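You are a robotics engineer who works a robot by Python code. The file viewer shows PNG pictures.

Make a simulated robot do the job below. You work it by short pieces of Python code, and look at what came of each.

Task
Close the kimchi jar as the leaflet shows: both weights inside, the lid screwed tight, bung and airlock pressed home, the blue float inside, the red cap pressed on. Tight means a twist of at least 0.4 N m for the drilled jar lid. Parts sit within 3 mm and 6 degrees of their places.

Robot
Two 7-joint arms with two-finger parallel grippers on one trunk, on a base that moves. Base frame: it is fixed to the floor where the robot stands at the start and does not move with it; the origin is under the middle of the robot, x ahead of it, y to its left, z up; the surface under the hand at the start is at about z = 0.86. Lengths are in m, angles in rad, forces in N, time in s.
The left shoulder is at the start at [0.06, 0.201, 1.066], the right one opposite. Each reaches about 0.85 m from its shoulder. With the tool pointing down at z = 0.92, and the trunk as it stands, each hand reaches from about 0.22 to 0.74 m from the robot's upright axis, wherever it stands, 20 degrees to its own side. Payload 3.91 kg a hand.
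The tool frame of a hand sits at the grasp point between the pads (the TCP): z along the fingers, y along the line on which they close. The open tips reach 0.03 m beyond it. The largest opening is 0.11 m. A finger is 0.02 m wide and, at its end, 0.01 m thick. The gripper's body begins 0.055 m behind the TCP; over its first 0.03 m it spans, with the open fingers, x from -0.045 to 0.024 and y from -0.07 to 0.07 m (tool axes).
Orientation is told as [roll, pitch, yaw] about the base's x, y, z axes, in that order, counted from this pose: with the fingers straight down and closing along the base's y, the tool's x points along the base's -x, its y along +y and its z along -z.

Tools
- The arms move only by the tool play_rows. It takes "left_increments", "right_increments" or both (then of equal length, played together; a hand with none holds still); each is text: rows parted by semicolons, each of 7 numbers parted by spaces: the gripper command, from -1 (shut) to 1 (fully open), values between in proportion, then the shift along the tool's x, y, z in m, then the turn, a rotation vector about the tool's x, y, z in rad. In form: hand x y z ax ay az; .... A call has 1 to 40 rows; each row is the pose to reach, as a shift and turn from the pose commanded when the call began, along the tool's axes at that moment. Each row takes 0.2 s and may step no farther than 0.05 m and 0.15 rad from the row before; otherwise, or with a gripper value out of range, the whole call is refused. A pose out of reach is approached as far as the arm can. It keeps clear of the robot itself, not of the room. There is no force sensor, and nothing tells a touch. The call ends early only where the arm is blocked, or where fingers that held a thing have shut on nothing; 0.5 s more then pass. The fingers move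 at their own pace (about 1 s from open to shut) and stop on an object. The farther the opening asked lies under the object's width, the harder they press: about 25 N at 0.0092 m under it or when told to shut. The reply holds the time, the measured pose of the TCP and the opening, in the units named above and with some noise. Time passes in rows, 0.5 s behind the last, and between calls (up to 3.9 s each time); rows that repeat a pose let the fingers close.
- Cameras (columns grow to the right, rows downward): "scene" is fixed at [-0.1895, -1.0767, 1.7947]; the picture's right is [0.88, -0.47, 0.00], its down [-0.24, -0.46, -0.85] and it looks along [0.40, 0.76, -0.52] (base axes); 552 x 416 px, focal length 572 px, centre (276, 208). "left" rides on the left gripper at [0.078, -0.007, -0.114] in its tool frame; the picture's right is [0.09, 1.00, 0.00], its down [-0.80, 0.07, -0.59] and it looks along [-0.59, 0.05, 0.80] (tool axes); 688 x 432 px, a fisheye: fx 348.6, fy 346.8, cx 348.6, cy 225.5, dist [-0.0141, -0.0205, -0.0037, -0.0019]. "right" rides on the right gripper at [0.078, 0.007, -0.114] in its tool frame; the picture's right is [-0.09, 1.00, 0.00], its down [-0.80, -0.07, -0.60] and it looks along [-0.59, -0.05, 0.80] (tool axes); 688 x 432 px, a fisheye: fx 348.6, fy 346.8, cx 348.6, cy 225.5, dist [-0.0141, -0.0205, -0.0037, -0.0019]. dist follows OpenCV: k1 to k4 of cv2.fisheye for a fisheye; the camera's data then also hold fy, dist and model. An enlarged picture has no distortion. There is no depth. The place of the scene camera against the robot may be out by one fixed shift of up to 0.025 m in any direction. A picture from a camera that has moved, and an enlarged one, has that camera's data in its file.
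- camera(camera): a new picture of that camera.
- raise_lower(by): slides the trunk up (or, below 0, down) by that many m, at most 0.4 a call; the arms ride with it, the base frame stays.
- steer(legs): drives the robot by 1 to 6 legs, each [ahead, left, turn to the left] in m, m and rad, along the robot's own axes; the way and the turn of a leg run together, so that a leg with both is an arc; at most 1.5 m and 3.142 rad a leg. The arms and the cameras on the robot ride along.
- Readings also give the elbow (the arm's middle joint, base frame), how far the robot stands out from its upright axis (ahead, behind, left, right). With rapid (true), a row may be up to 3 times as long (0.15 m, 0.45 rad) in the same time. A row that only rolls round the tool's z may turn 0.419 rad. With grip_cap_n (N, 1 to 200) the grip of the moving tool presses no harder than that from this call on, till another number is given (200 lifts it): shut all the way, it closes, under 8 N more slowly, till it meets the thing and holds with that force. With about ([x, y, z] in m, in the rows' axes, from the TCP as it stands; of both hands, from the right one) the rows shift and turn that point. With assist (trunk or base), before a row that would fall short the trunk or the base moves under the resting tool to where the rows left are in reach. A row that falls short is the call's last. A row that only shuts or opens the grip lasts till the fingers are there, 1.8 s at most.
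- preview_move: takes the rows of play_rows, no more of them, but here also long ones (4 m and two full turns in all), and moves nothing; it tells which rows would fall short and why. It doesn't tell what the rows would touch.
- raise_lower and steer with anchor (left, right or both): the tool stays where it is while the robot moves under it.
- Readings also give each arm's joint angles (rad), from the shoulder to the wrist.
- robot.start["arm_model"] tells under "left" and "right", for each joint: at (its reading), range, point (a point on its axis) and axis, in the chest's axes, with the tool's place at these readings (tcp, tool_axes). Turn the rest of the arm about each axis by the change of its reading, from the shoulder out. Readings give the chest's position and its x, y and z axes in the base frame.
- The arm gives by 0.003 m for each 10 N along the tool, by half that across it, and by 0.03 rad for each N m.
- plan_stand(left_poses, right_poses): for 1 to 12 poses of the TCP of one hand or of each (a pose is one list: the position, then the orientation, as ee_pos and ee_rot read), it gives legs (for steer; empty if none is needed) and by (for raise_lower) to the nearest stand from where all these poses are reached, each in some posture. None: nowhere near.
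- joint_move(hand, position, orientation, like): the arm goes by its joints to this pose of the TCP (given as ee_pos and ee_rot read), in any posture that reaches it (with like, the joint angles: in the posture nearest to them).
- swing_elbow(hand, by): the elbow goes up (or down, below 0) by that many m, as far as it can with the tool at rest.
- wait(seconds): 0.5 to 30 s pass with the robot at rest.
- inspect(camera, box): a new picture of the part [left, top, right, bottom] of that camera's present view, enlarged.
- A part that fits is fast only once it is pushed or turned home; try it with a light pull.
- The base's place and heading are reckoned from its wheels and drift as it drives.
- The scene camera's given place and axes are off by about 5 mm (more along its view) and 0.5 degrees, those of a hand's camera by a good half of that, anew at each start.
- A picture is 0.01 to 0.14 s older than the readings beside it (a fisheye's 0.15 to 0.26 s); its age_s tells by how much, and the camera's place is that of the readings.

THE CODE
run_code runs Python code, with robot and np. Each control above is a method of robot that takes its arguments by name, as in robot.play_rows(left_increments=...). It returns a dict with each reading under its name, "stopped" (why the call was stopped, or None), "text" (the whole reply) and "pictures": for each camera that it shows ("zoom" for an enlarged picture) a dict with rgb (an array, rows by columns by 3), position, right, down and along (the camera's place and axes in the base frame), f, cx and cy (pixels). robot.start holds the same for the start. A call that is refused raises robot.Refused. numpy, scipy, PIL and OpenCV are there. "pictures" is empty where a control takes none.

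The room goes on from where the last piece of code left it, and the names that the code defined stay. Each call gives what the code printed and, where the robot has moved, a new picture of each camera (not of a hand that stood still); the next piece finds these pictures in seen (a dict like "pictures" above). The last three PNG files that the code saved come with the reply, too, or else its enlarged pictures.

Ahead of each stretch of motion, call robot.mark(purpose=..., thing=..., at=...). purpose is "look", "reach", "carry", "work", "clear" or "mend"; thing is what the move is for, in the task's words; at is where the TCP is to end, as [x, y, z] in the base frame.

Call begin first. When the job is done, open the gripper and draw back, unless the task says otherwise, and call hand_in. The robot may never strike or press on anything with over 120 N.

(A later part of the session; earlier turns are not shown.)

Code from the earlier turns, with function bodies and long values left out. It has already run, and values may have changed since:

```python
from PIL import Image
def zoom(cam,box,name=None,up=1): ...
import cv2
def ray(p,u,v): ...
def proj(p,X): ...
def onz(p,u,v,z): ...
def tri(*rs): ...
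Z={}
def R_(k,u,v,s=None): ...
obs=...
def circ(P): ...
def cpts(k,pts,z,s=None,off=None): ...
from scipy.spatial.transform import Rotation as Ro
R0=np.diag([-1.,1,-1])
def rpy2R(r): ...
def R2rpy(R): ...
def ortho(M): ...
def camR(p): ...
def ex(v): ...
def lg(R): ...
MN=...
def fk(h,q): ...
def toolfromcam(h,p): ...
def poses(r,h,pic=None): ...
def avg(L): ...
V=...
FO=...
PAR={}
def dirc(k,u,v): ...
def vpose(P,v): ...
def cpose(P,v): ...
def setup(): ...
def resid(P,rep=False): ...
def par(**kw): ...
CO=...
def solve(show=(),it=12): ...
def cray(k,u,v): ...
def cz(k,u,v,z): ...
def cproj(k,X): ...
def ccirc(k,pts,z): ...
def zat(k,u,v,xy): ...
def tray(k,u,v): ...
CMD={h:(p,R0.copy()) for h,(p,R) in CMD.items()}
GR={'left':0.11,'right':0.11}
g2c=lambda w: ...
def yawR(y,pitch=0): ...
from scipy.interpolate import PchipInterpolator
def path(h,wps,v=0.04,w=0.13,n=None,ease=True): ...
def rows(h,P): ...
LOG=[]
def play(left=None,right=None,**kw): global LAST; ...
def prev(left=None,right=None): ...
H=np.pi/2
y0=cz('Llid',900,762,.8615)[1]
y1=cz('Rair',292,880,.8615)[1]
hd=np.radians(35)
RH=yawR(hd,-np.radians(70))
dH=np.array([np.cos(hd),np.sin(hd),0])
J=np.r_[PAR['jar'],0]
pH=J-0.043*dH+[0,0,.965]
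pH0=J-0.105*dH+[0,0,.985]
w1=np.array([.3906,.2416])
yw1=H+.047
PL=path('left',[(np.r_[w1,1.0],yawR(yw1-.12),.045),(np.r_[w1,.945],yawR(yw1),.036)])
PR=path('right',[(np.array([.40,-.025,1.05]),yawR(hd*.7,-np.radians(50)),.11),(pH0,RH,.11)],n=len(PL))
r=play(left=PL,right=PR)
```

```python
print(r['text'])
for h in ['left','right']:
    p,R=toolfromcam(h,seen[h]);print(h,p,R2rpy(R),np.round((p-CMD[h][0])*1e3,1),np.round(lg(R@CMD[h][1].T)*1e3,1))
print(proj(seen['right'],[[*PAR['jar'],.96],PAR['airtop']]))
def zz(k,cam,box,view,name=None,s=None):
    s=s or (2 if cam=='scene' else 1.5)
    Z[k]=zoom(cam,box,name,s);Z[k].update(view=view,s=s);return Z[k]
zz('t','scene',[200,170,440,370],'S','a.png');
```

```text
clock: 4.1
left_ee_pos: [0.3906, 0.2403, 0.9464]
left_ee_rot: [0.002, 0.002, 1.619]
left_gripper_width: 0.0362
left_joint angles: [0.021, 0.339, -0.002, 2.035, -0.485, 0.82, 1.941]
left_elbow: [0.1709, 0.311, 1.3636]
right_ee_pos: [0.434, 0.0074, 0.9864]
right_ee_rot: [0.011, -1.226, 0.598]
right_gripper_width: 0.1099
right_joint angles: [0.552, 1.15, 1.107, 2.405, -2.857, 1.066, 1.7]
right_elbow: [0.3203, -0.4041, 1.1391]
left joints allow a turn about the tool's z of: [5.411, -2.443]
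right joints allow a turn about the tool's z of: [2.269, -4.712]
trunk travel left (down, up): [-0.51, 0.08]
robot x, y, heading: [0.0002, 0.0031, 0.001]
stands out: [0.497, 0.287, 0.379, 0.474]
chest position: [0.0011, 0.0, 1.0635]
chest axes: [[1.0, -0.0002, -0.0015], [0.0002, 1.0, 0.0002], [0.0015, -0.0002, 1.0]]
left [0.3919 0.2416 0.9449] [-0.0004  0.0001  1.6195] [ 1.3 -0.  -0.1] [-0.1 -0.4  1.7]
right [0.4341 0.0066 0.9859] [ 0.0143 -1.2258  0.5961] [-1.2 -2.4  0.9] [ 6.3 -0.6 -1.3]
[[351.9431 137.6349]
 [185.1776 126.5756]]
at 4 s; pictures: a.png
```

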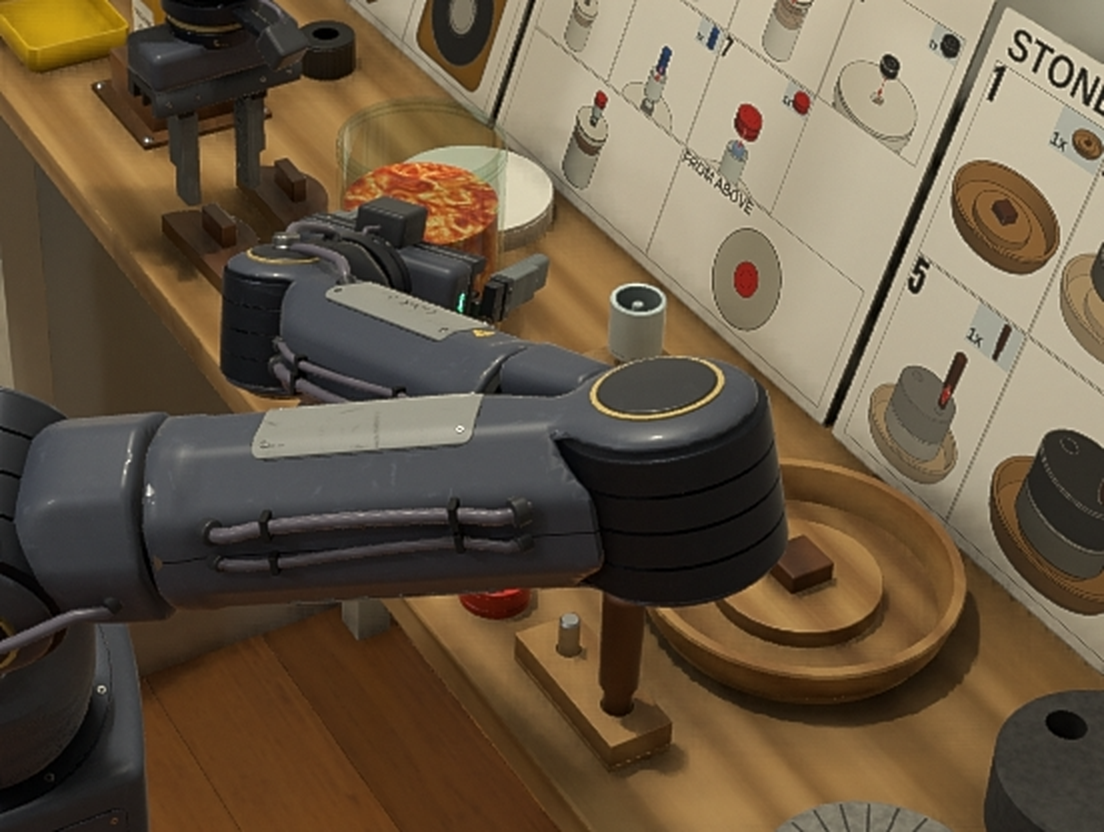

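```python
def addview(name,h,r=None,pic=None):
    r=r or LAST
    pic=pic or robot.camera(camera=h)['pictures'][h]
    L=poses(r,h,pic)
    V[name]=(h,(L[0][0]+L[2][0])/2,ortho(np.mean([R for p,R in L],0)));setup()
addview('L1','left');addview('R1','right')
zz('S1jar','scene',[262,182,330,235],'S','a.png')
zz('R1jar','right',[320,30,530,240],'R1','b.png')
zz('L1w','left',[270,50,440,230],'L1','c.png')
print(Z['R1jar']['position'],seen['right']['position'])
for p,R,g in PR: print(p,R2rpy(R),np.linalg.norm((p+R@[0,.055,.03])[:2]-PAR['jar']),np.linalg.norm((p+R@[0,-.055,.03])[:2]-PAR['jar']))
```

```text
[ 0.3204 -0.064   0.9511] [ 0.3204 -0.064   0.9511]
[ 0.3716 -0.0644  1.1499] [ 0.0096 -0.0466  0.0214] 0.1688558385377423 0.23901574713519055
[ 0.3724 -0.0624  1.1418] [ 0.0259 -0.1404  0.0633] 0.1666376054330887 0.2330409170470473
[ 0.3741 -0.0596  1.1326] [ 0.0385 -0.2348  0.1043] 0.16345318273636875 0.22573407641456777
[ 0.3765 -0.0559  1.1224] [ 0.0473 -0.3296  0.1451] 0.15944911405894266 0.21727512389078724
[ 0.3796 -0.0515  1.1113] [ 0.0522 -0.4247  0.1867] 0.15477309638202136 0.20784482823984318
[ 0.3831 -0.0466  1.0994] [ 0.0528 -0.5198  0.2298] 0.1495733097465558 0.19762422564504648
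[ 0.3872 -0.0412  1.0869] [ 0.0484 -0.6149  0.2755] 0.1439976151138099 0.1867939931123756
[ 0.3916 -0.0355  1.0738] [ 0.038  -0.7098  0.3252] 0.1381924770818054 0.1755337892894648
[ 0.3964 -0.0295  1.0602] [ 0.0198 -0.804   0.3811] 0.13230145291353493 0.16402154997965362
[ 0.4015 -0.0233  1.0462] [ 0.0034 -0.8972  0.4378] 0.12643370270649534 0.15214417537434527
[ 0.4089 -0.0155  1.0305] [ 0.013  -0.9899  0.4782] 0.1186878933052191 0.13751745995539144
[ 0.4187 -0.0063  1.013 ] [ 0.0164 -1.0827  0.5235] 0.1091058283636789 0.12076145552087052
[0.4297 0.0038 0.9945] [ 0.0096 -1.1754  0.5779] 0.09914268187025903 0.10317347665027432
[0.4353 0.009  0.985 ] [ 0.     -1.2217  0.6109] 0.09447040006505909 0.09447040006505909
at 4 s; pictures: a.png, b.png, c.png
```

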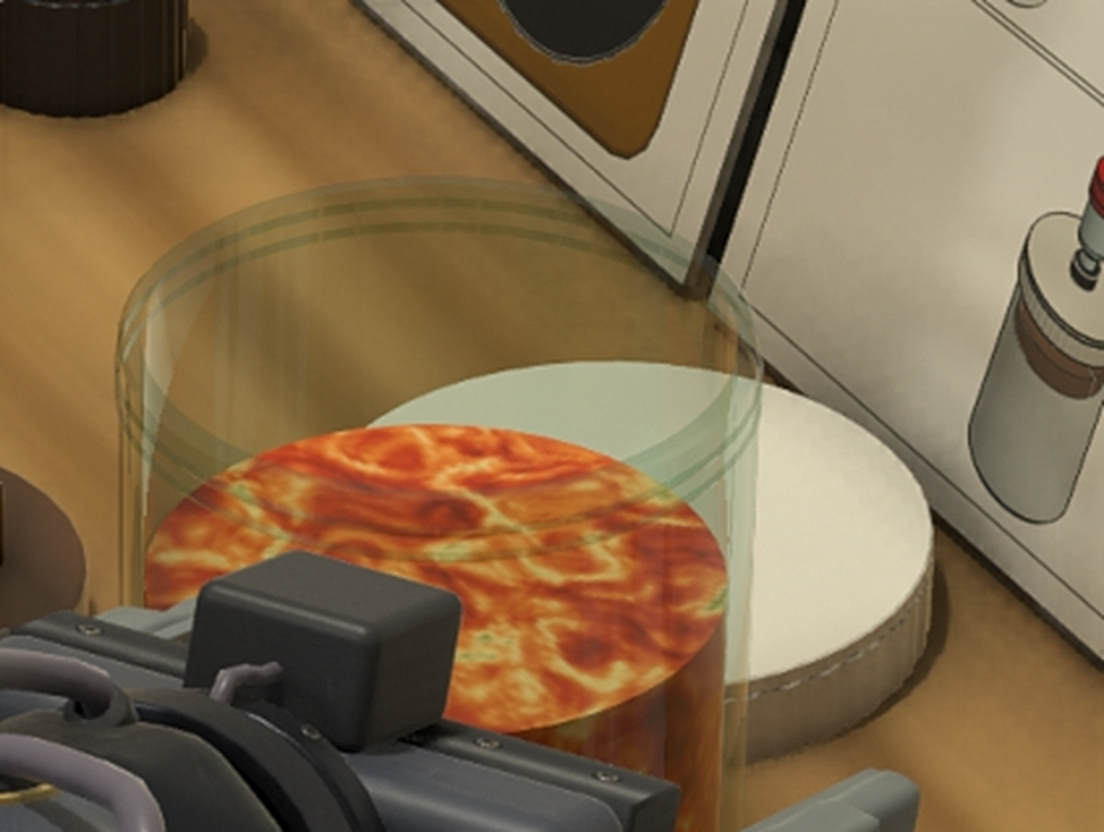

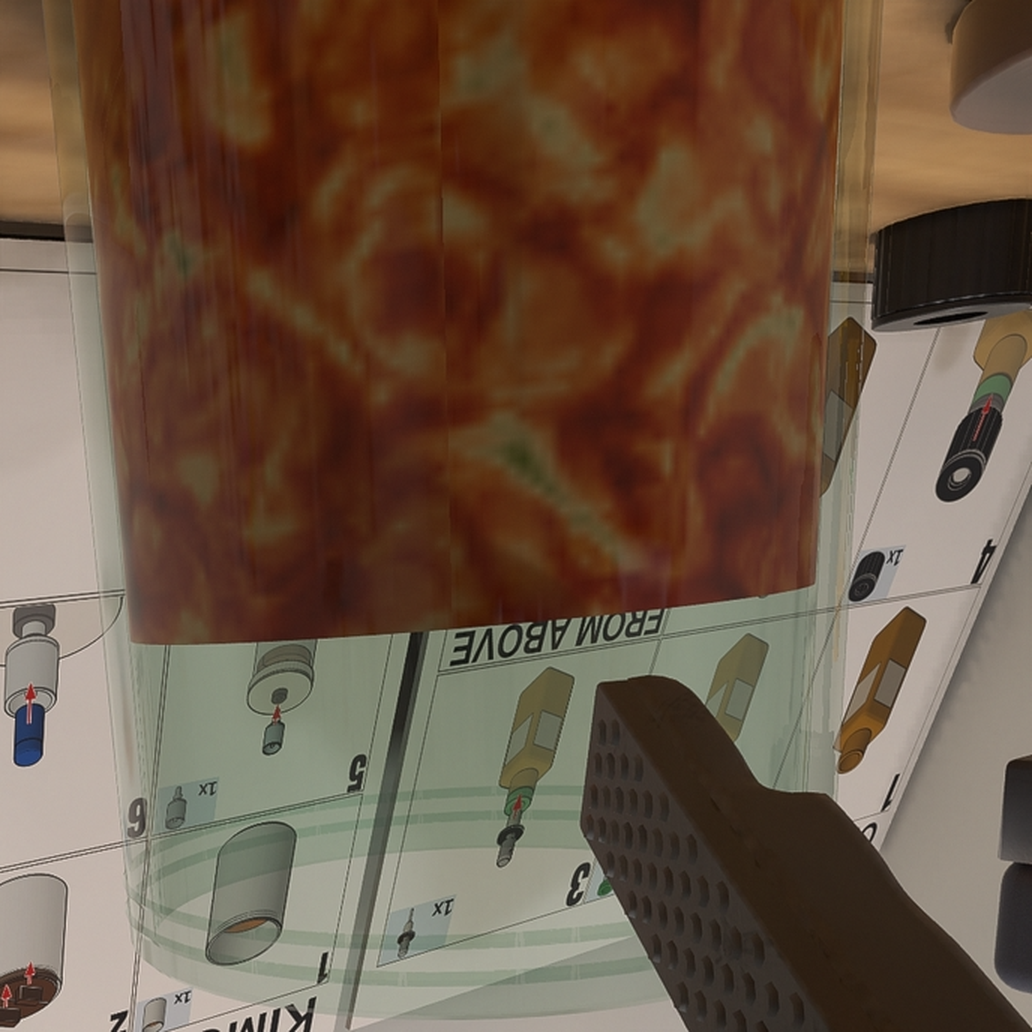

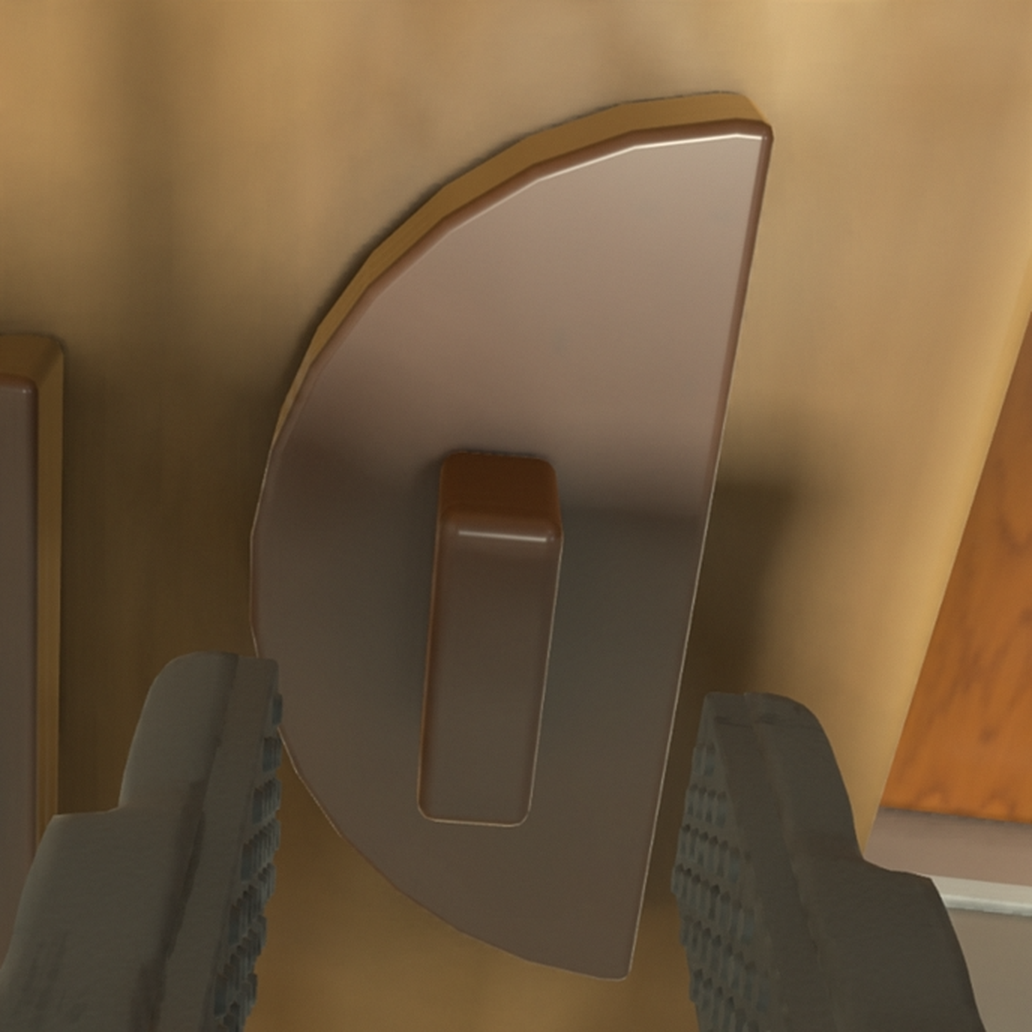

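```python
par(jar1=[.49,.11],rw=.0495,zw=.8755,w1c=[.3661,.2403])
CO+=[('S1jar',[(146,575),(175,512),(250,458),(370,427),(440,424),(570,443),(660,483),(715,535),(727,580),(690,655),(600,708),(470,731)],'jar1','zk','rk'),
('S1jar',[(115,365),(135,300),(220,224),(330,186),(440,177),(560,189),(715,262),(764,375)],'jar1','zrim','rjar')]
obs['w1a'].append(('L1w',769,134));obs['w1b'].append(('L1w',629,978));obs['h1'].append(('L1w',488,685));obs['w2a'].append(('L1w',35,388))
FO+=[('L1w',278,659,'L1',(1,-1,.018)),('L1w',705,692,'L1',(1,1,.018))]
solve(['jar','jar1','zk','zrim','rjar','rk','h1','h2','c_left','c_right','c_scene','fing','v_L1'])
print(PAR['jar1']-PAR['jar'],np.linalg.norm(PAR['jar1']-PAR['jar']))
zz('R1air','right',[110,0,260,150],'R1','a.png')
zz('R1l','right',[515,0,670,200],'R1','b.png')
zz('L1lid','left',[20,0,170,180],'L1','c.png')
print(cproj('R1air',[PAR['airtop'],PAR['blk'],PAR['blkb']]),cproj('L1lid',PAR['lidhole']))
```

```text
c Ljar jar zk [-0.1  1.4  0.1  0.4 -0.2]
c Srim jar zrim [ 0.3  0.4  0.7  0.4 -0.1 -0.2 -0.5  0.1 -0.4]
c S1jar jar1 zk [ 0.1 -0.2  0.2  0.1  0.  -0.1 -0.2  0.  -0.3 -0.6 -0.5 -0.7]
c S1jar jar1 zrim [ 0.7 -1.3 -0.6  0.1  0.1  0.3 -0.5  0.7]
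it 2 chi 120.68492910083683 170
jar [0.5216 0.0692] +- [0.6 0.5]
jar1 [0.4754 0.0989] +- [0.6 0.6]
zk [0.96] +- [1.4]
zrim [1.0087] +- [1.4]
rjar [0.0564] +- [0.2]
rk [0.0514] +- [0.2]
h1 [0.39   0.2421 0.8947] +- [0.5 0.6 1.5]
h2 [0.4623 0.2738 0.8944] +- [0.6 0.6 1.6]
c_left [-0.0011 -0.0002  0.002  -0.0003  0.0027  0.0037] +- [0.4 0.3 1.2 1.7 2.1 1.2]
c_right [ 0.0009  0.0008 -0.001  -0.0006  0.0038  0.006 ] +- [0.4 0.3 1.2 1.6 1.9 1.3]
c_scene [0.011  0.0062 0.0154 0.0008 0.0016 0.0005] +- [2.6 3.1 3.2 1.6 1.8 1.4]
fing [0.0097 0.0293 0.0007] +- [0.1 1.2 0.1]
v_L1 [-0.0003 -0.0003  0.     -0.      0.0001 -0.0001] +- [0.5 0.5 0.5 1.  1.  1. ]
[-0.0461  0.0297] 0.05487879333443697
[[700.2802 910.2981]
 [341.7208 442.5278]
 [286.6109 242.5581]] [[507.2544 821.3964]]
at 4 s; pictures: a.png, b.png, c.png
```

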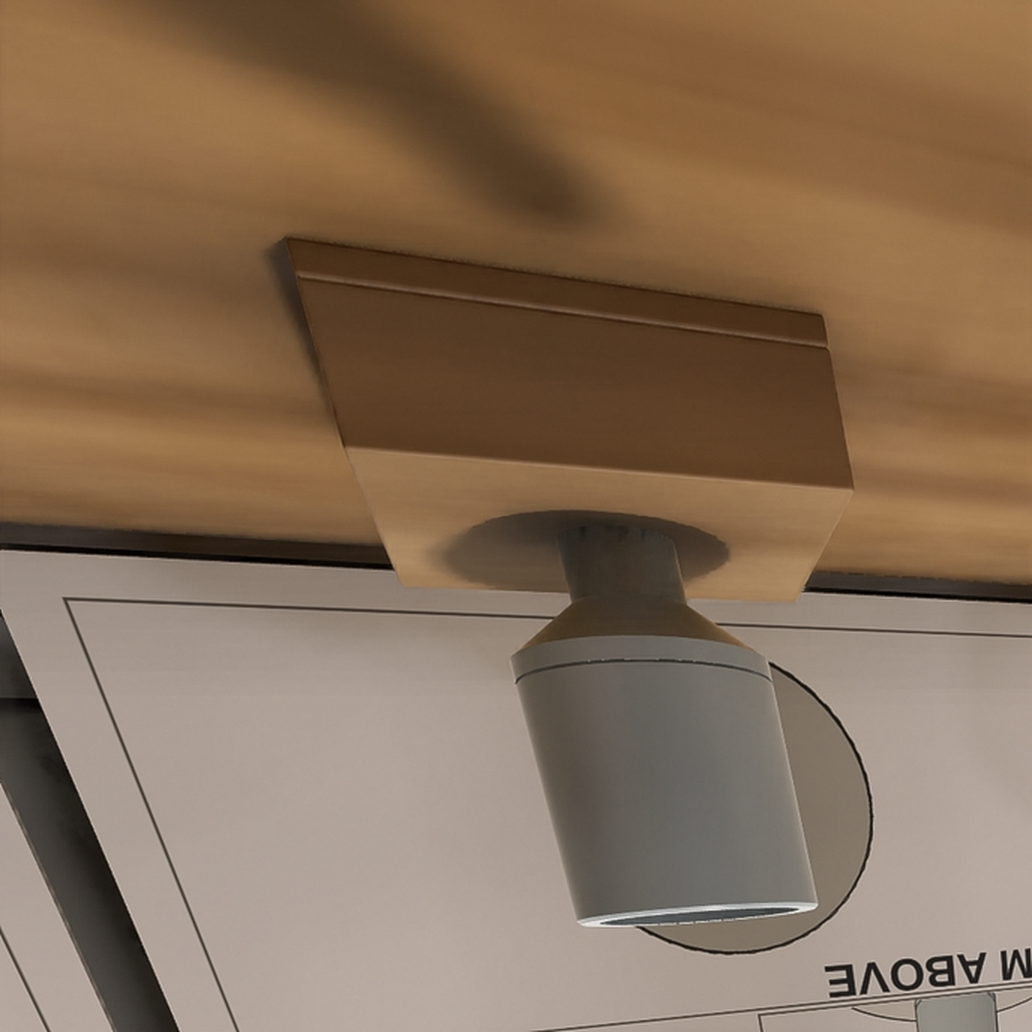

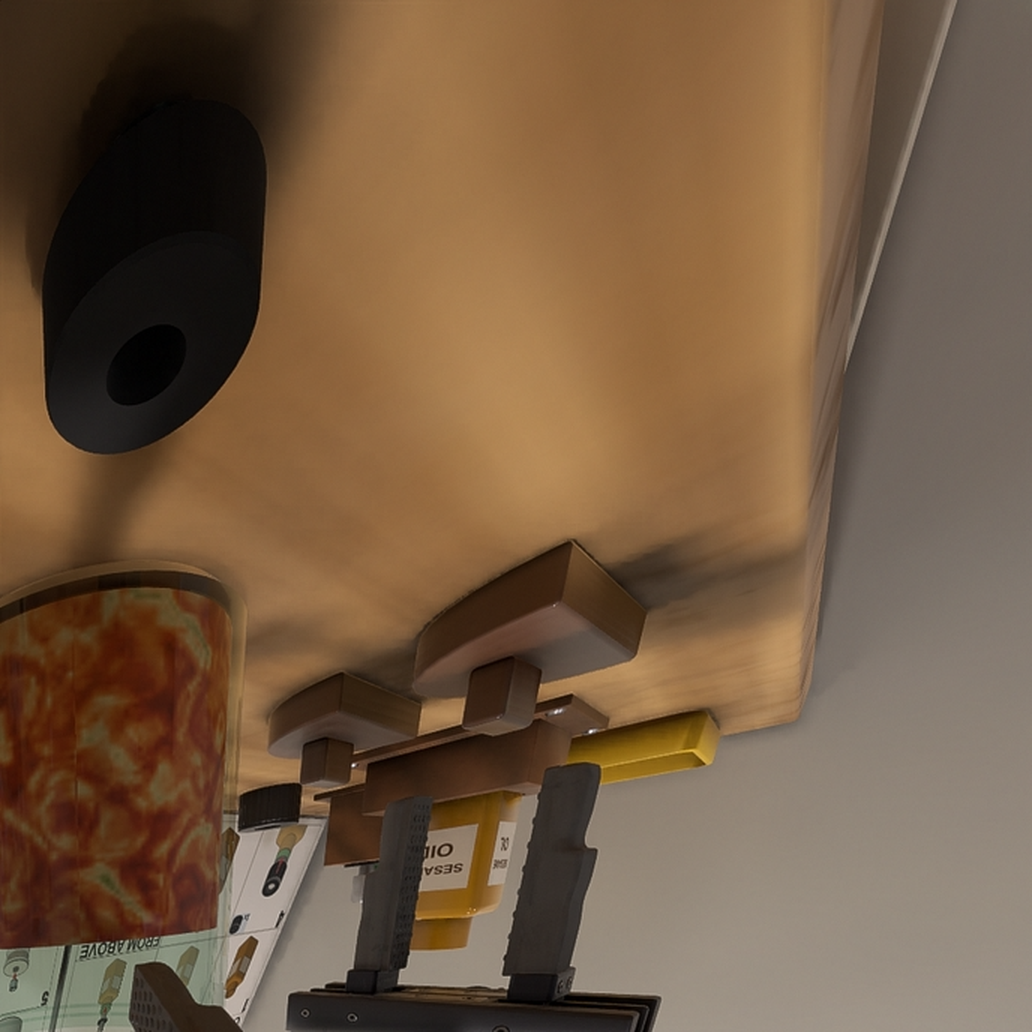

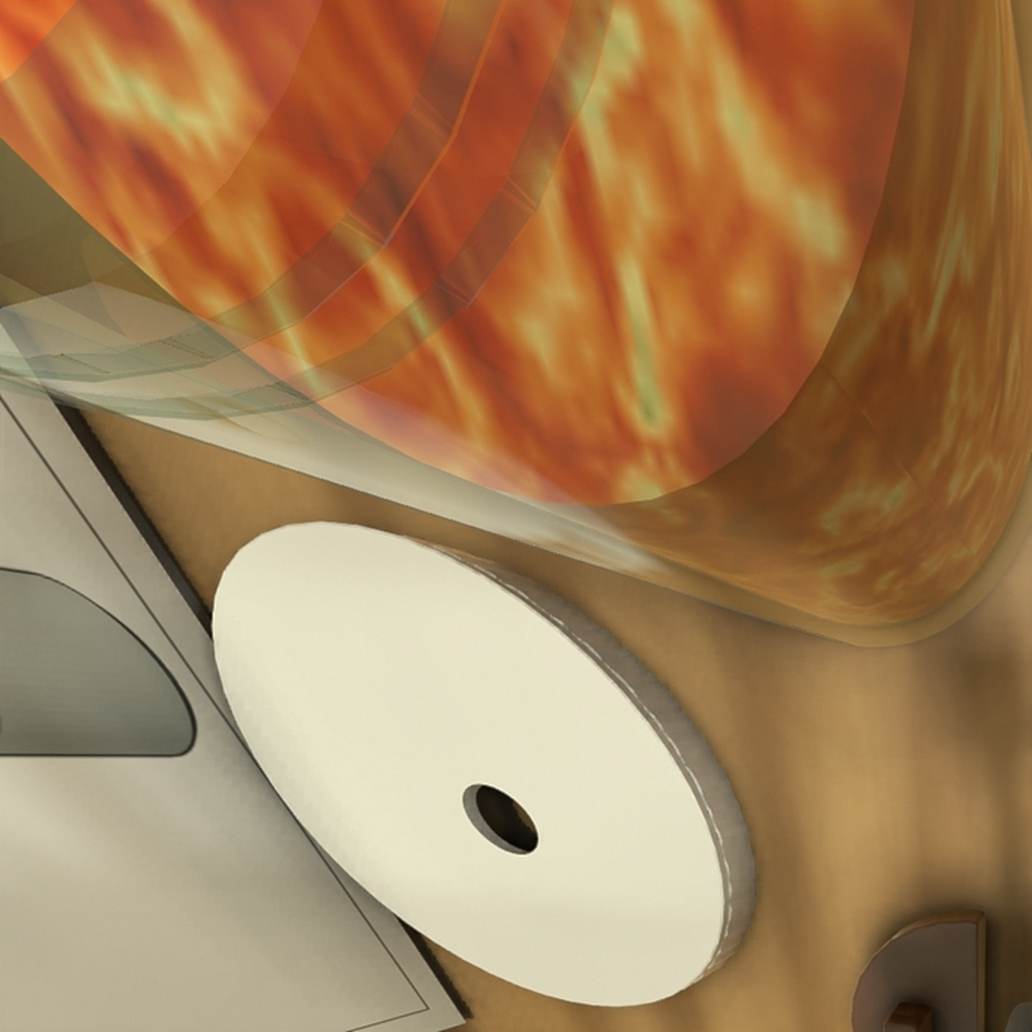

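```python
def ring(c,z,r,n=120):
    a=np.linspace(0,2*np.pi,n);return np.c_[c[0]+r*np.cos(a),c[1]+r*np.sin(a),np.full(n,z)]
def over(k,curves,name,crop=None,up=1,gain=1):
    p=Z[k];s=p['s']*up;im=np.array(Image.fromarray(p['rgb']).resize((int(p['rgb'].shape[1]*s),int(p['rgb'].shape[0]*s)),Image.LANCZOS))
    if gain!=1: im=(255*(im/255.)**(1/gain)).astype(np.uint8)
    cols=[(0,255,255),(255,0,255),(0,255,0),(255,255,0),(0,0,255),(255,255,255)]
    for i,C in enumerate(curves):
        for u,v in cproj(k,C)*up:
            if 0<=u<im.shape[1] and 0<=v<im.shape[0]: cv2.circle(im,(int((u-.5)*8),int((v-.5)*8)),10,cols[i%6],-1,cv2.LINE_AA,3)
    if crop: im=im[int(crop[1]*up):int(crop[3]*up),int(crop[0]*up):int(crop[2]*up)]
    Image.fromarray(im).save(name)
j=PAR['jar1']
cur=[ring(j,PAR['zk'][0],PAR['rk'][0]),ring(j,PAR['zrim'][0],.056),ring(j,.90,.056),ring(j,.90,.0514),ring(j,.8615,.055)]
over('R1jar',cur,'a.png');over('S1jar',cur,'b.png');over('R1l',cur+[ring(PAR['bung'],PAR['bung'][2],.0136)],'c.png')
p,R=vpose(PAR,'R1')
for sx in [-1,1]:
    for y in [.0557,.064]:
        X=p+R@[sx*.0097,y,.0293];print(X,np.linalg.norm(X[:2]-j))
```

```text
[0.4275 0.0704 0.9856] 0.05581704882353717
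[0.4227 0.0772 0.9856] 0.05701784980191408
[0.422  0.0667 0.9674] 0.06236780996623807
[0.4173 0.0735 0.9674] 0.06345466013089882
at 4 s; pictures: a.png, b.png, c.png
```

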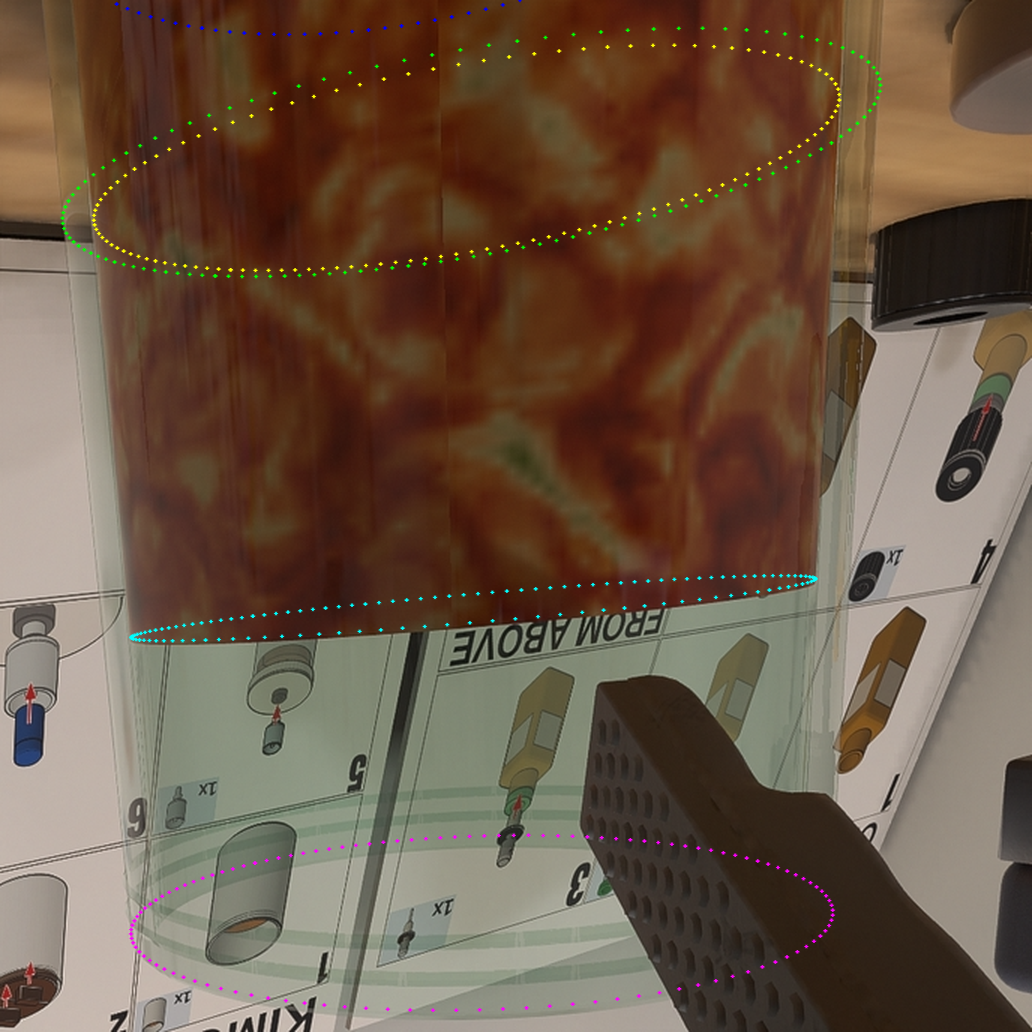

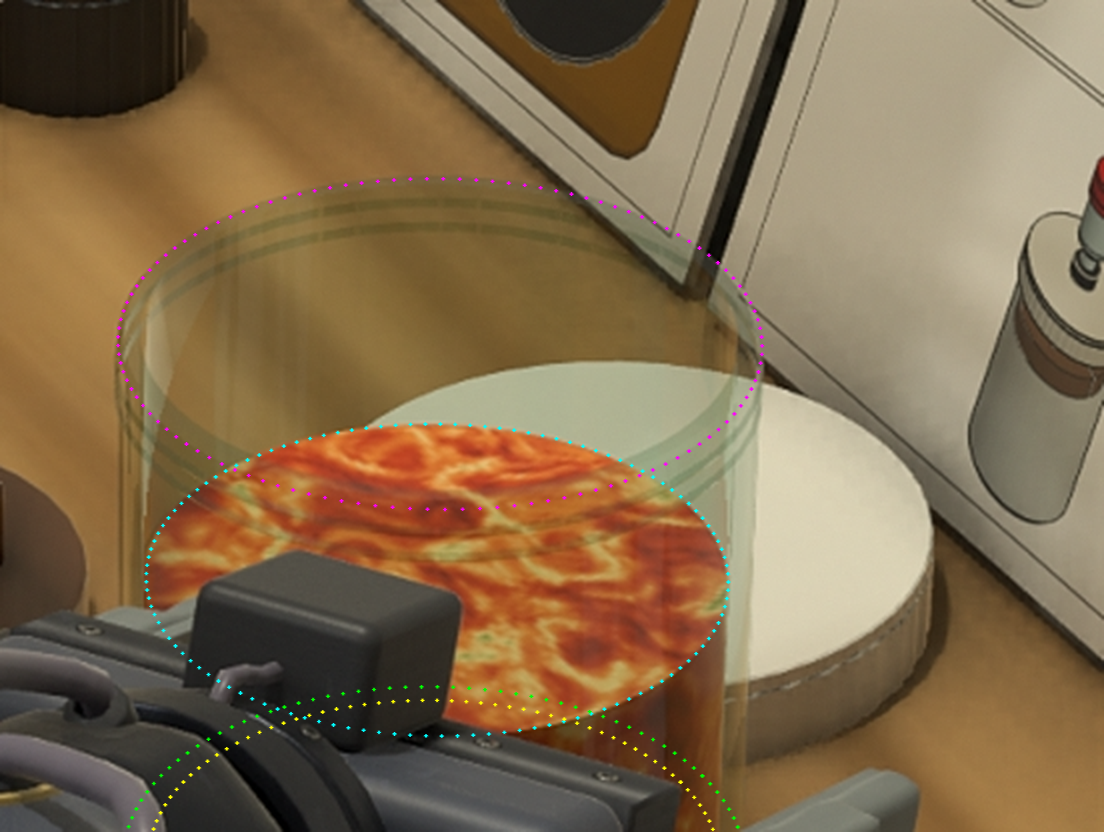

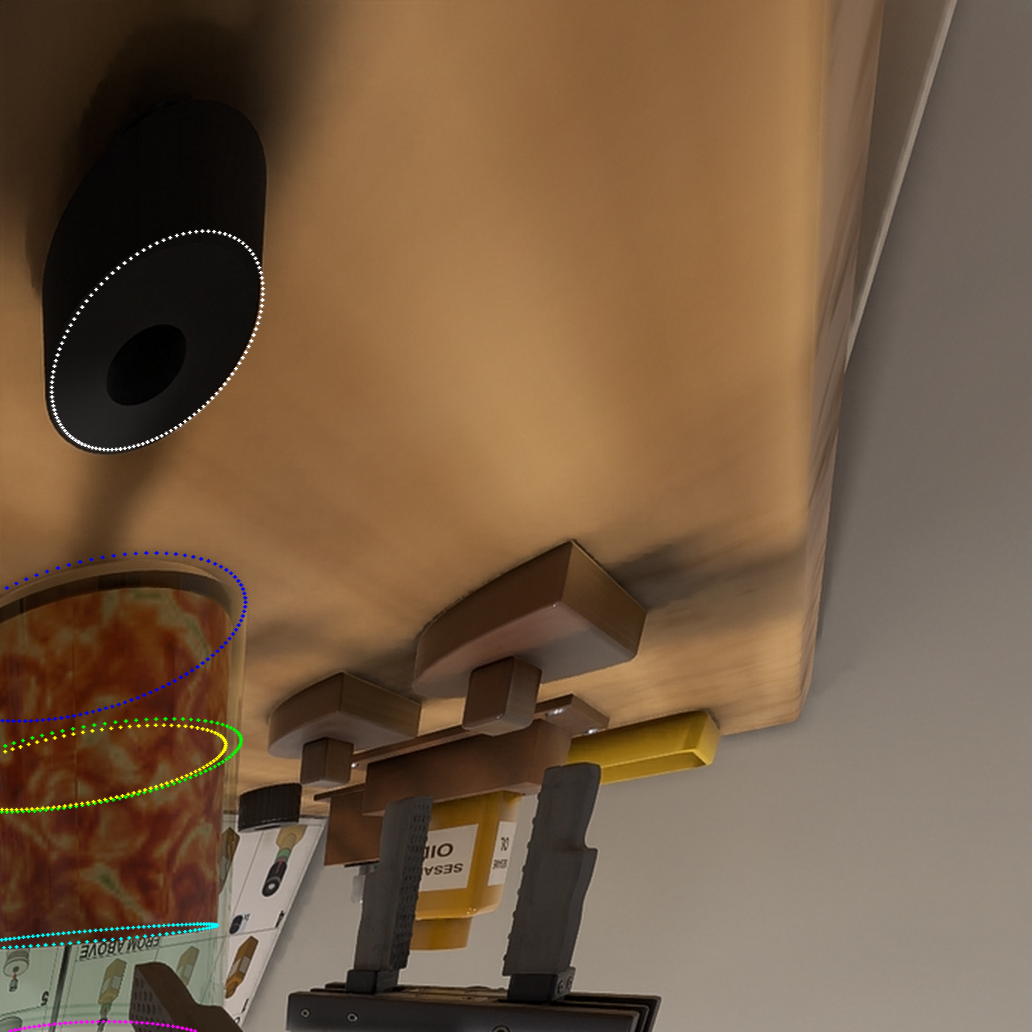

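```python
obs['bung'].append(('R1l',146,367));obs['w1a'].append(('R1l',561,603));obs['w2a'].append(('R1l',340,712))
obs['blk'].append(('R1air',345,447));obs['blkb'].append(('R1air',286,237));obs['airtop'].append(('R1air',700,914));obs['lidhole'].append(('L1lid',502,820))
solve(['jar1','zk','zrim','h1','h2','w1a','w1b','bung','blkb','lidhole','c_left','c_right','c_scene','fing','v_L1','v_R1'])
p,R=vpose(PAR,'L1');print(p,R2rpy(R))
print(cproj('R1l',[p+R@[sx*.0097,sy*.0187,PAR['fing'][1]] for sx in (1,-1) for sy in (1,-1)]))
hp=np.array([cz('L1w',u,v,.894) for u,v in [(441,522),(563,528),(529,827),(418,822)]]);print((hp-p)@R,(hp.mean(0)-p))
e=np.array([cz('L1w',u,v,.8748) for u,v in [(765,180),(636,940)]]);print((e-p)@R)
```

```text
blkb Sjar 0.74 mm
c Ljar jar zk [-0.1  1.4  0.2  0.4 -0.2]
c Srim jar zrim [ 0.3  0.4  0.7  0.4 -0.1 -0.2 -0.5  0.1 -0.4]
c S1jar jar1 zk [ 0.  -0.2  0.2  0.2  0.  -0.1 -0.2  0.  -0.3 -0.6 -0.4 -0.7]
c S1jar jar1 zrim [ 0.7 -1.4 -0.6  0.1  0.1  0.3 -0.5  0.8]
it 1 chi 136.53595703369882 191
jar1 [0.4755 0.0991] +- [0.5 0.5]
zk [0.9602] +- [0.6]
zrim [1.009] +- [0.6]
h1 [0.3899 0.2419 0.8954] +- [0.4 0.5 0.7]
h2 [0.4621 0.2736 0.895 ] +- [0.5 0.6 0.8]
w1a [0.3698 0.1916 0.8752] +- [0.4 0.4 0.7]
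w1b [0.3652 0.2898 0.8752] +- [0.4 0.5 0.8]
bung [0.3808 0.0167 0.8778] +- [0.5 0.4 0.7]
blkb [ 0.5322 -0.0663  0.8612] +- [0.6 0.5 0.7]
lidhole [0.5791 0.2109 0.8802] +- [0.7 0.5 0.9]
c_left [-0.001  -0.0004  0.0022 -0.0012  0.0022  0.0028] +- [0.3 0.3 0.7 1.4 1.8 1.1]
c_right [ 0.0009  0.0007 -0.0009 -0.0007  0.0039  0.005 ] +- [0.3 0.3 0.7 1.3 1.7 1.1]
c_scene [0.0125 0.0052 0.0142 0.0018 0.0017 0.0015] +- [2.4 2.5 2.9 1.3 1.5 1.3]
fing [0.0097 0.0294 0.0007] +- [0.1 0.7 0.1]
v_L1 [-0.0005 -0.0002 -0.0001  0.0001  0.0003  0.    ] +- [0.4 0.4 0.5 1.  1.  0.9]
v_R1 [ 0.0001  0.0003 -0.0002 -0.0007 -0.0003 -0.0005] +- [0.5 0.4 0.5 0.9 1.  0.9]
[0.3907 0.2408 0.9456] [0.0008 0.0009 1.6196]
[[545.8579 770.2909]
 [415.1389 797.3042]
 [562.106  773.3586]
 [434.356  798.8472]]
[[ 0.0147 -0.0053  0.0516]
 [ 0.0151  0.0065  0.0516]
 [-0.0181  0.0066  0.0516]
 [-0.0185 -0.0053  0.0516]] [-0.0007  0.0016 -0.0516]
[[ 0.0437  0.0235  0.0708]
 [-0.0445  0.0233  0.0708]]
at 4 s; pictures: none, as the robot has not moved
```

```python
g1=np.array([.3902,.2425,.909])
robot.mark(purpose='reach',thing='first weight',at=list(g1))
hd=np.radians(40);RH=yawR(hd,-np.radians(70));dH=np.array([np.cos(hd),np.sin(hd),0])
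pH0=np.r_[PAR['jar1'],.985]-0.105*dH
PL=path('left',[(g1,yawR(yw1),.034)],n=4)
PL+=[(g1,yawR(yw1),0.0)]*4
PR=path('right',[(pH0,RH,.11)],n=7)
r=play(left=PL,right=PR)
print(r['right_elbow'])
```

```text
rows 8 t 6.4 stopped None
  left cmd [0.3902 0.2425 0.909 ] [0.     0.     1.6178] open 0.0115 q [0.031, 0.426, -0.037, 2.063, -0.531, 0.703, 1.972]
     err mm [-1.5 -1.1 -0.8] mrad [-0.2  5.   0.2]
     err mm [-1.3 -1.8  1.8] mrad [-0.1  2.1  0.9]
  right cmd [0.3951 0.0316 0.985 ] [ 0.     -1.2217  0.6981] open 0.11 q [0.48, 1.199, 1.107, 2.473, -2.861, 1.14, 1.684]
     err mm [-0.4 -0.2 -0.1] mrad [-1.5 -0.3 -3.9]
     err mm [-1.5 -1.1  1.7] mrad [-1.3 -3.9 -2.5]
[0.3365, -0.382, 1.129]
at 6 s; pictures: scene, right, left
```

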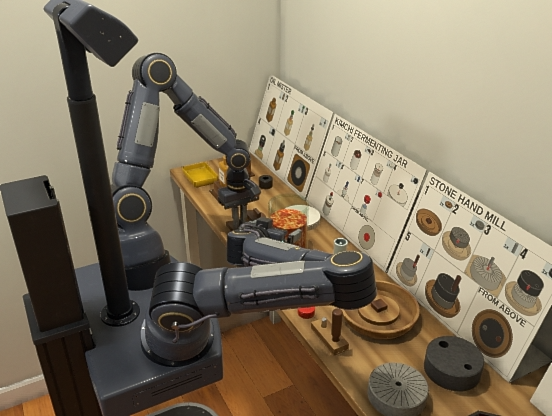

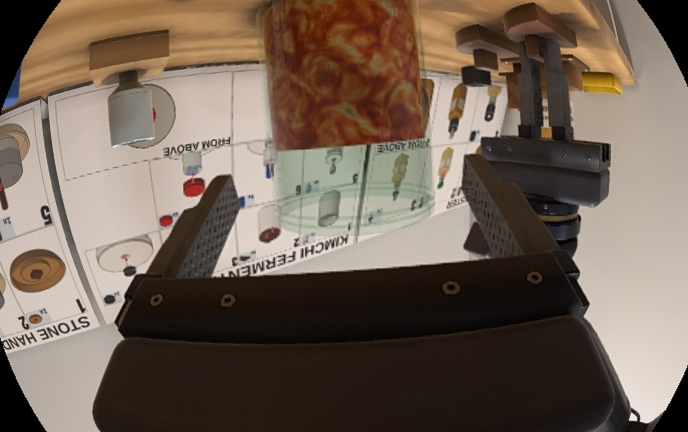

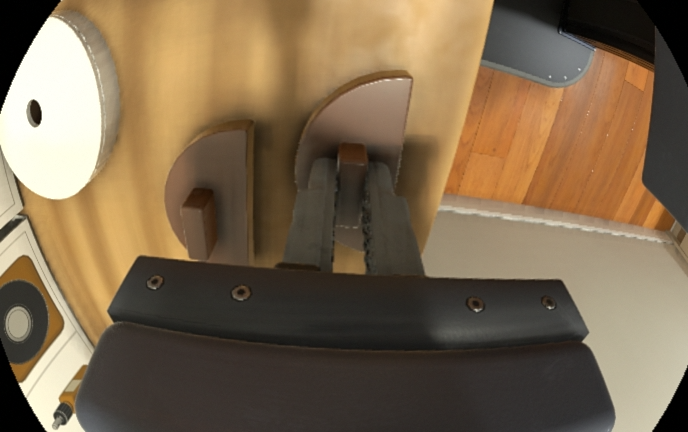

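```python
addview('L2','left');addview('R2','right')
zz('S2jar','scene',[262,182,330,235],'S')
zz('R2jar','right',[255,75,445,255],'R2')
zz('L2w','left',[270,60,440,260],'L2','c.png')
j=PAR['jar1']
cur=[ring(j,PAR['zk'][0],PAR['rk'][0],60),ring(j,PAR['zrim'][0],.0555,60),ring(j,.93,.0555,60)]
over('R2jar',cur,'a.png');over('S2jar',cur[:2],'b.png')
print(V['L2'][1]-CMD['left'][0],V['R2'][1]-CMD['right'][0])
```

```text
[-0.0009 -0.0002 -0.0007] [-0.0004 -0.0004  0.0001]
at 6 s; pictures: c.png, a.png, b.png
```

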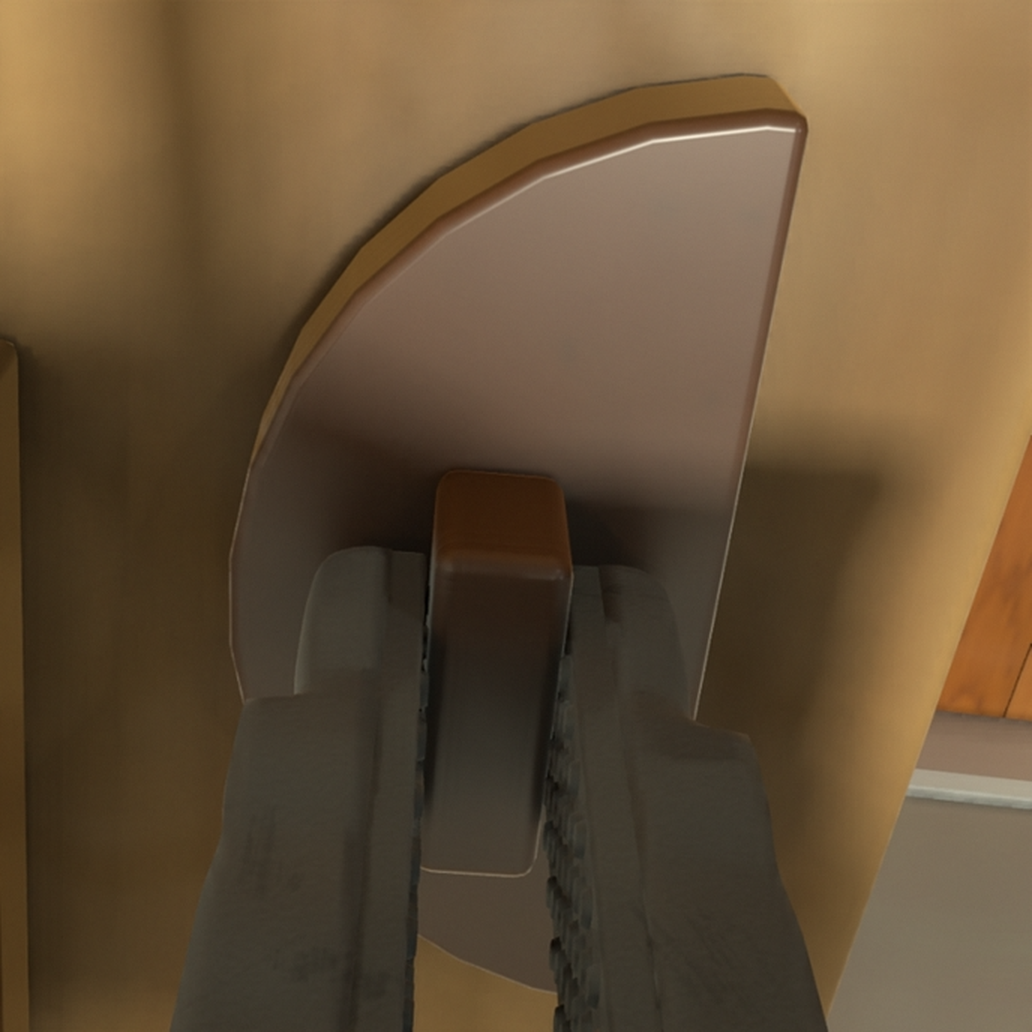

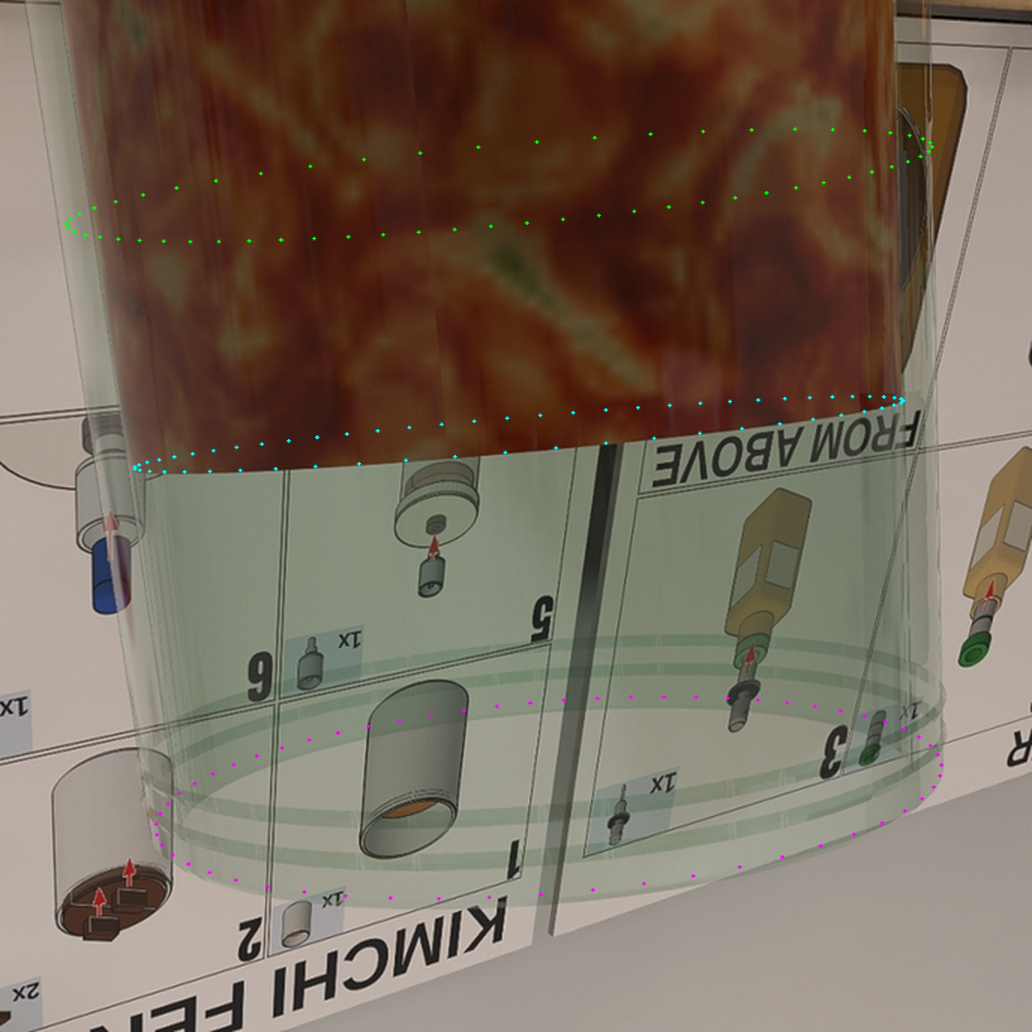

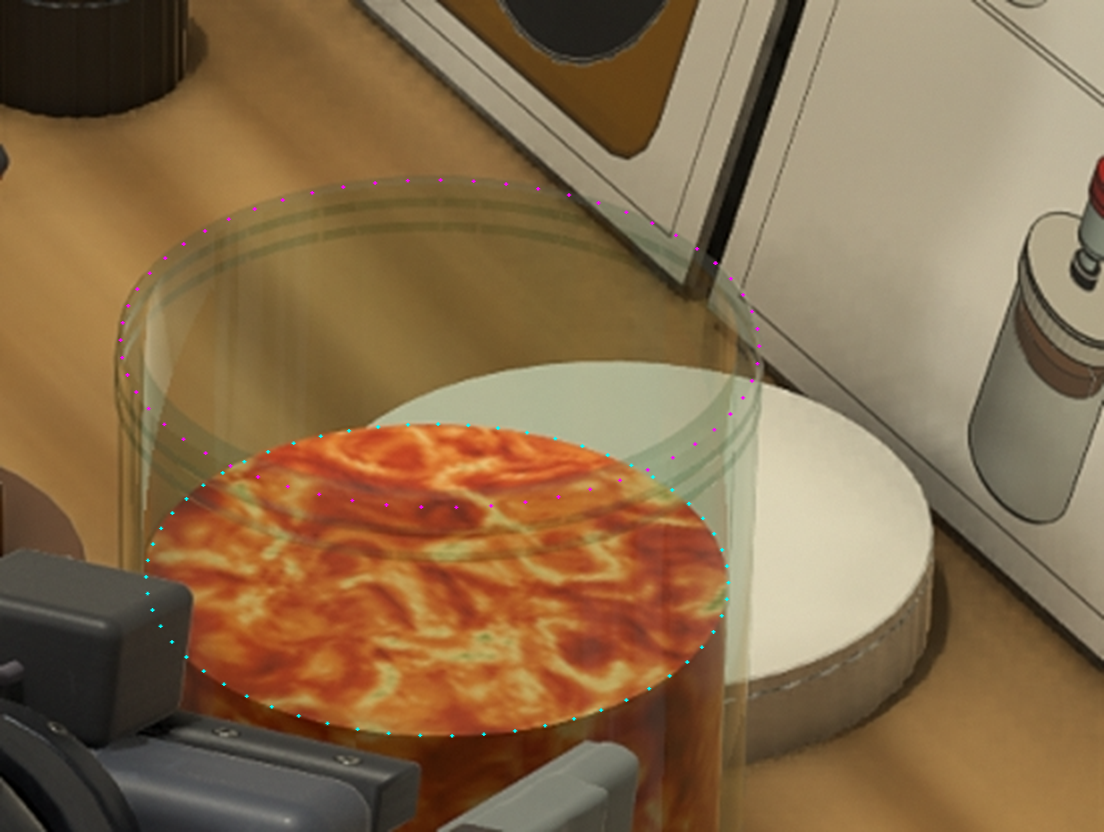

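```python
def tz(k,u,v,z):
    c,d=tray(k,u,v);return c+d*(z-c[2])/d[2]
print(tz('L2w',806,120,.0338),tz('L2w',703,700,.0338),circ([tz('L2w',u,v,.0345) for u,v in [(231,640),(229,560),(250,470),(420,937),(480,970),(555,992)]]))
j=PAR['jar1'];t1=np.array([j[0]-.0235,j[1],1.068])
robot.mark(purpose='carry',thing='first weight',at=[t1[0],t1[1],1.008])
PL=path('left',[([.391,.241,.95],yawR(yw1-.1),0),([.397,.233,1.03],yawR(.8),0),([.418,.19,1.085],yawR(-.2),0),(t1,yawR(-H),0)],w=.145)
r=play(left=PL)
```

```text
[0.0495 0.0224 0.0338] [-0.0064  0.0232  0.0338] (array([-0.    ,  0.0233,  0.0493]), np.float64(0.00013597568599449185))
rows 24 t 11.6 stopped None
  left cmd [0.452  0.0991 1.068 ] [ 0.      0.     -1.5708] open 0.0115 q [0.007, 0.511, 0.585, 1.599, -0.588, 1.351, -0.827]
     err mm [-1.3 -3.1  0.1] mrad [ 0.   2.  -3.2]
     err mm [-2.1 -2.5  1.5] mrad [ 1.4  0.7 -1.9]
at 12 s; pictures: scene, left
```

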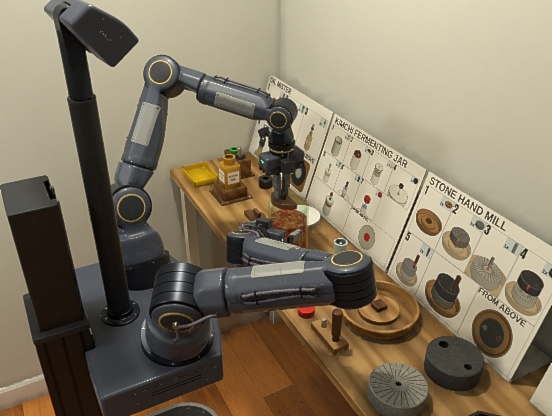

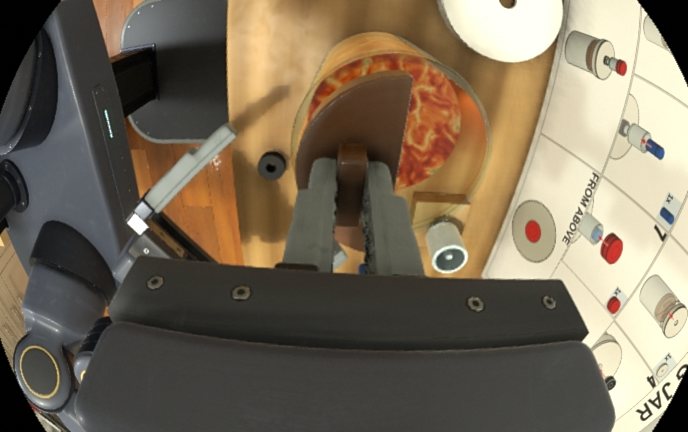

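```python
addview('L3','left')
zz('S3','scene',[260,180,320,225],'S')
zz('R3','right',[270,130,445,270],'R2')
zz('L3j','left',[270,25,505,265],'L3')
p,R=vpose(PAR,'L3');print(p,R2rpy(R));wc=p+R@[0,.0243,.0478];print(wc)
print(Z['R3']['position'],Z['R2jar']['position'])
def half(c,z,s,r=.0495):
    P=ring(c,z,r,73);return P[s*(P[:,0]-c[0])>0.001]
cur=[ring(j,PAR['zk'][0],PAR['rk'][0],60),ring(j,1.0098,.0555,60),half(wc,wc[2],-1),half(wc,wc[2]+.014,-1)]
over('R3',cur,'a.png');over('S3',cur,'b.png');over('L3j',cur,'c.png')
```

```text
[0.4511 0.0967 1.0681] [-0.001   0.0004 -1.5735]
[0.4753 0.0967 1.0202]
[ 0.2853 -0.0489  0.9515] [ 0.2877 -0.0496  0.951 ]
at 12 s; pictures: a.png, b.png, c.png
```

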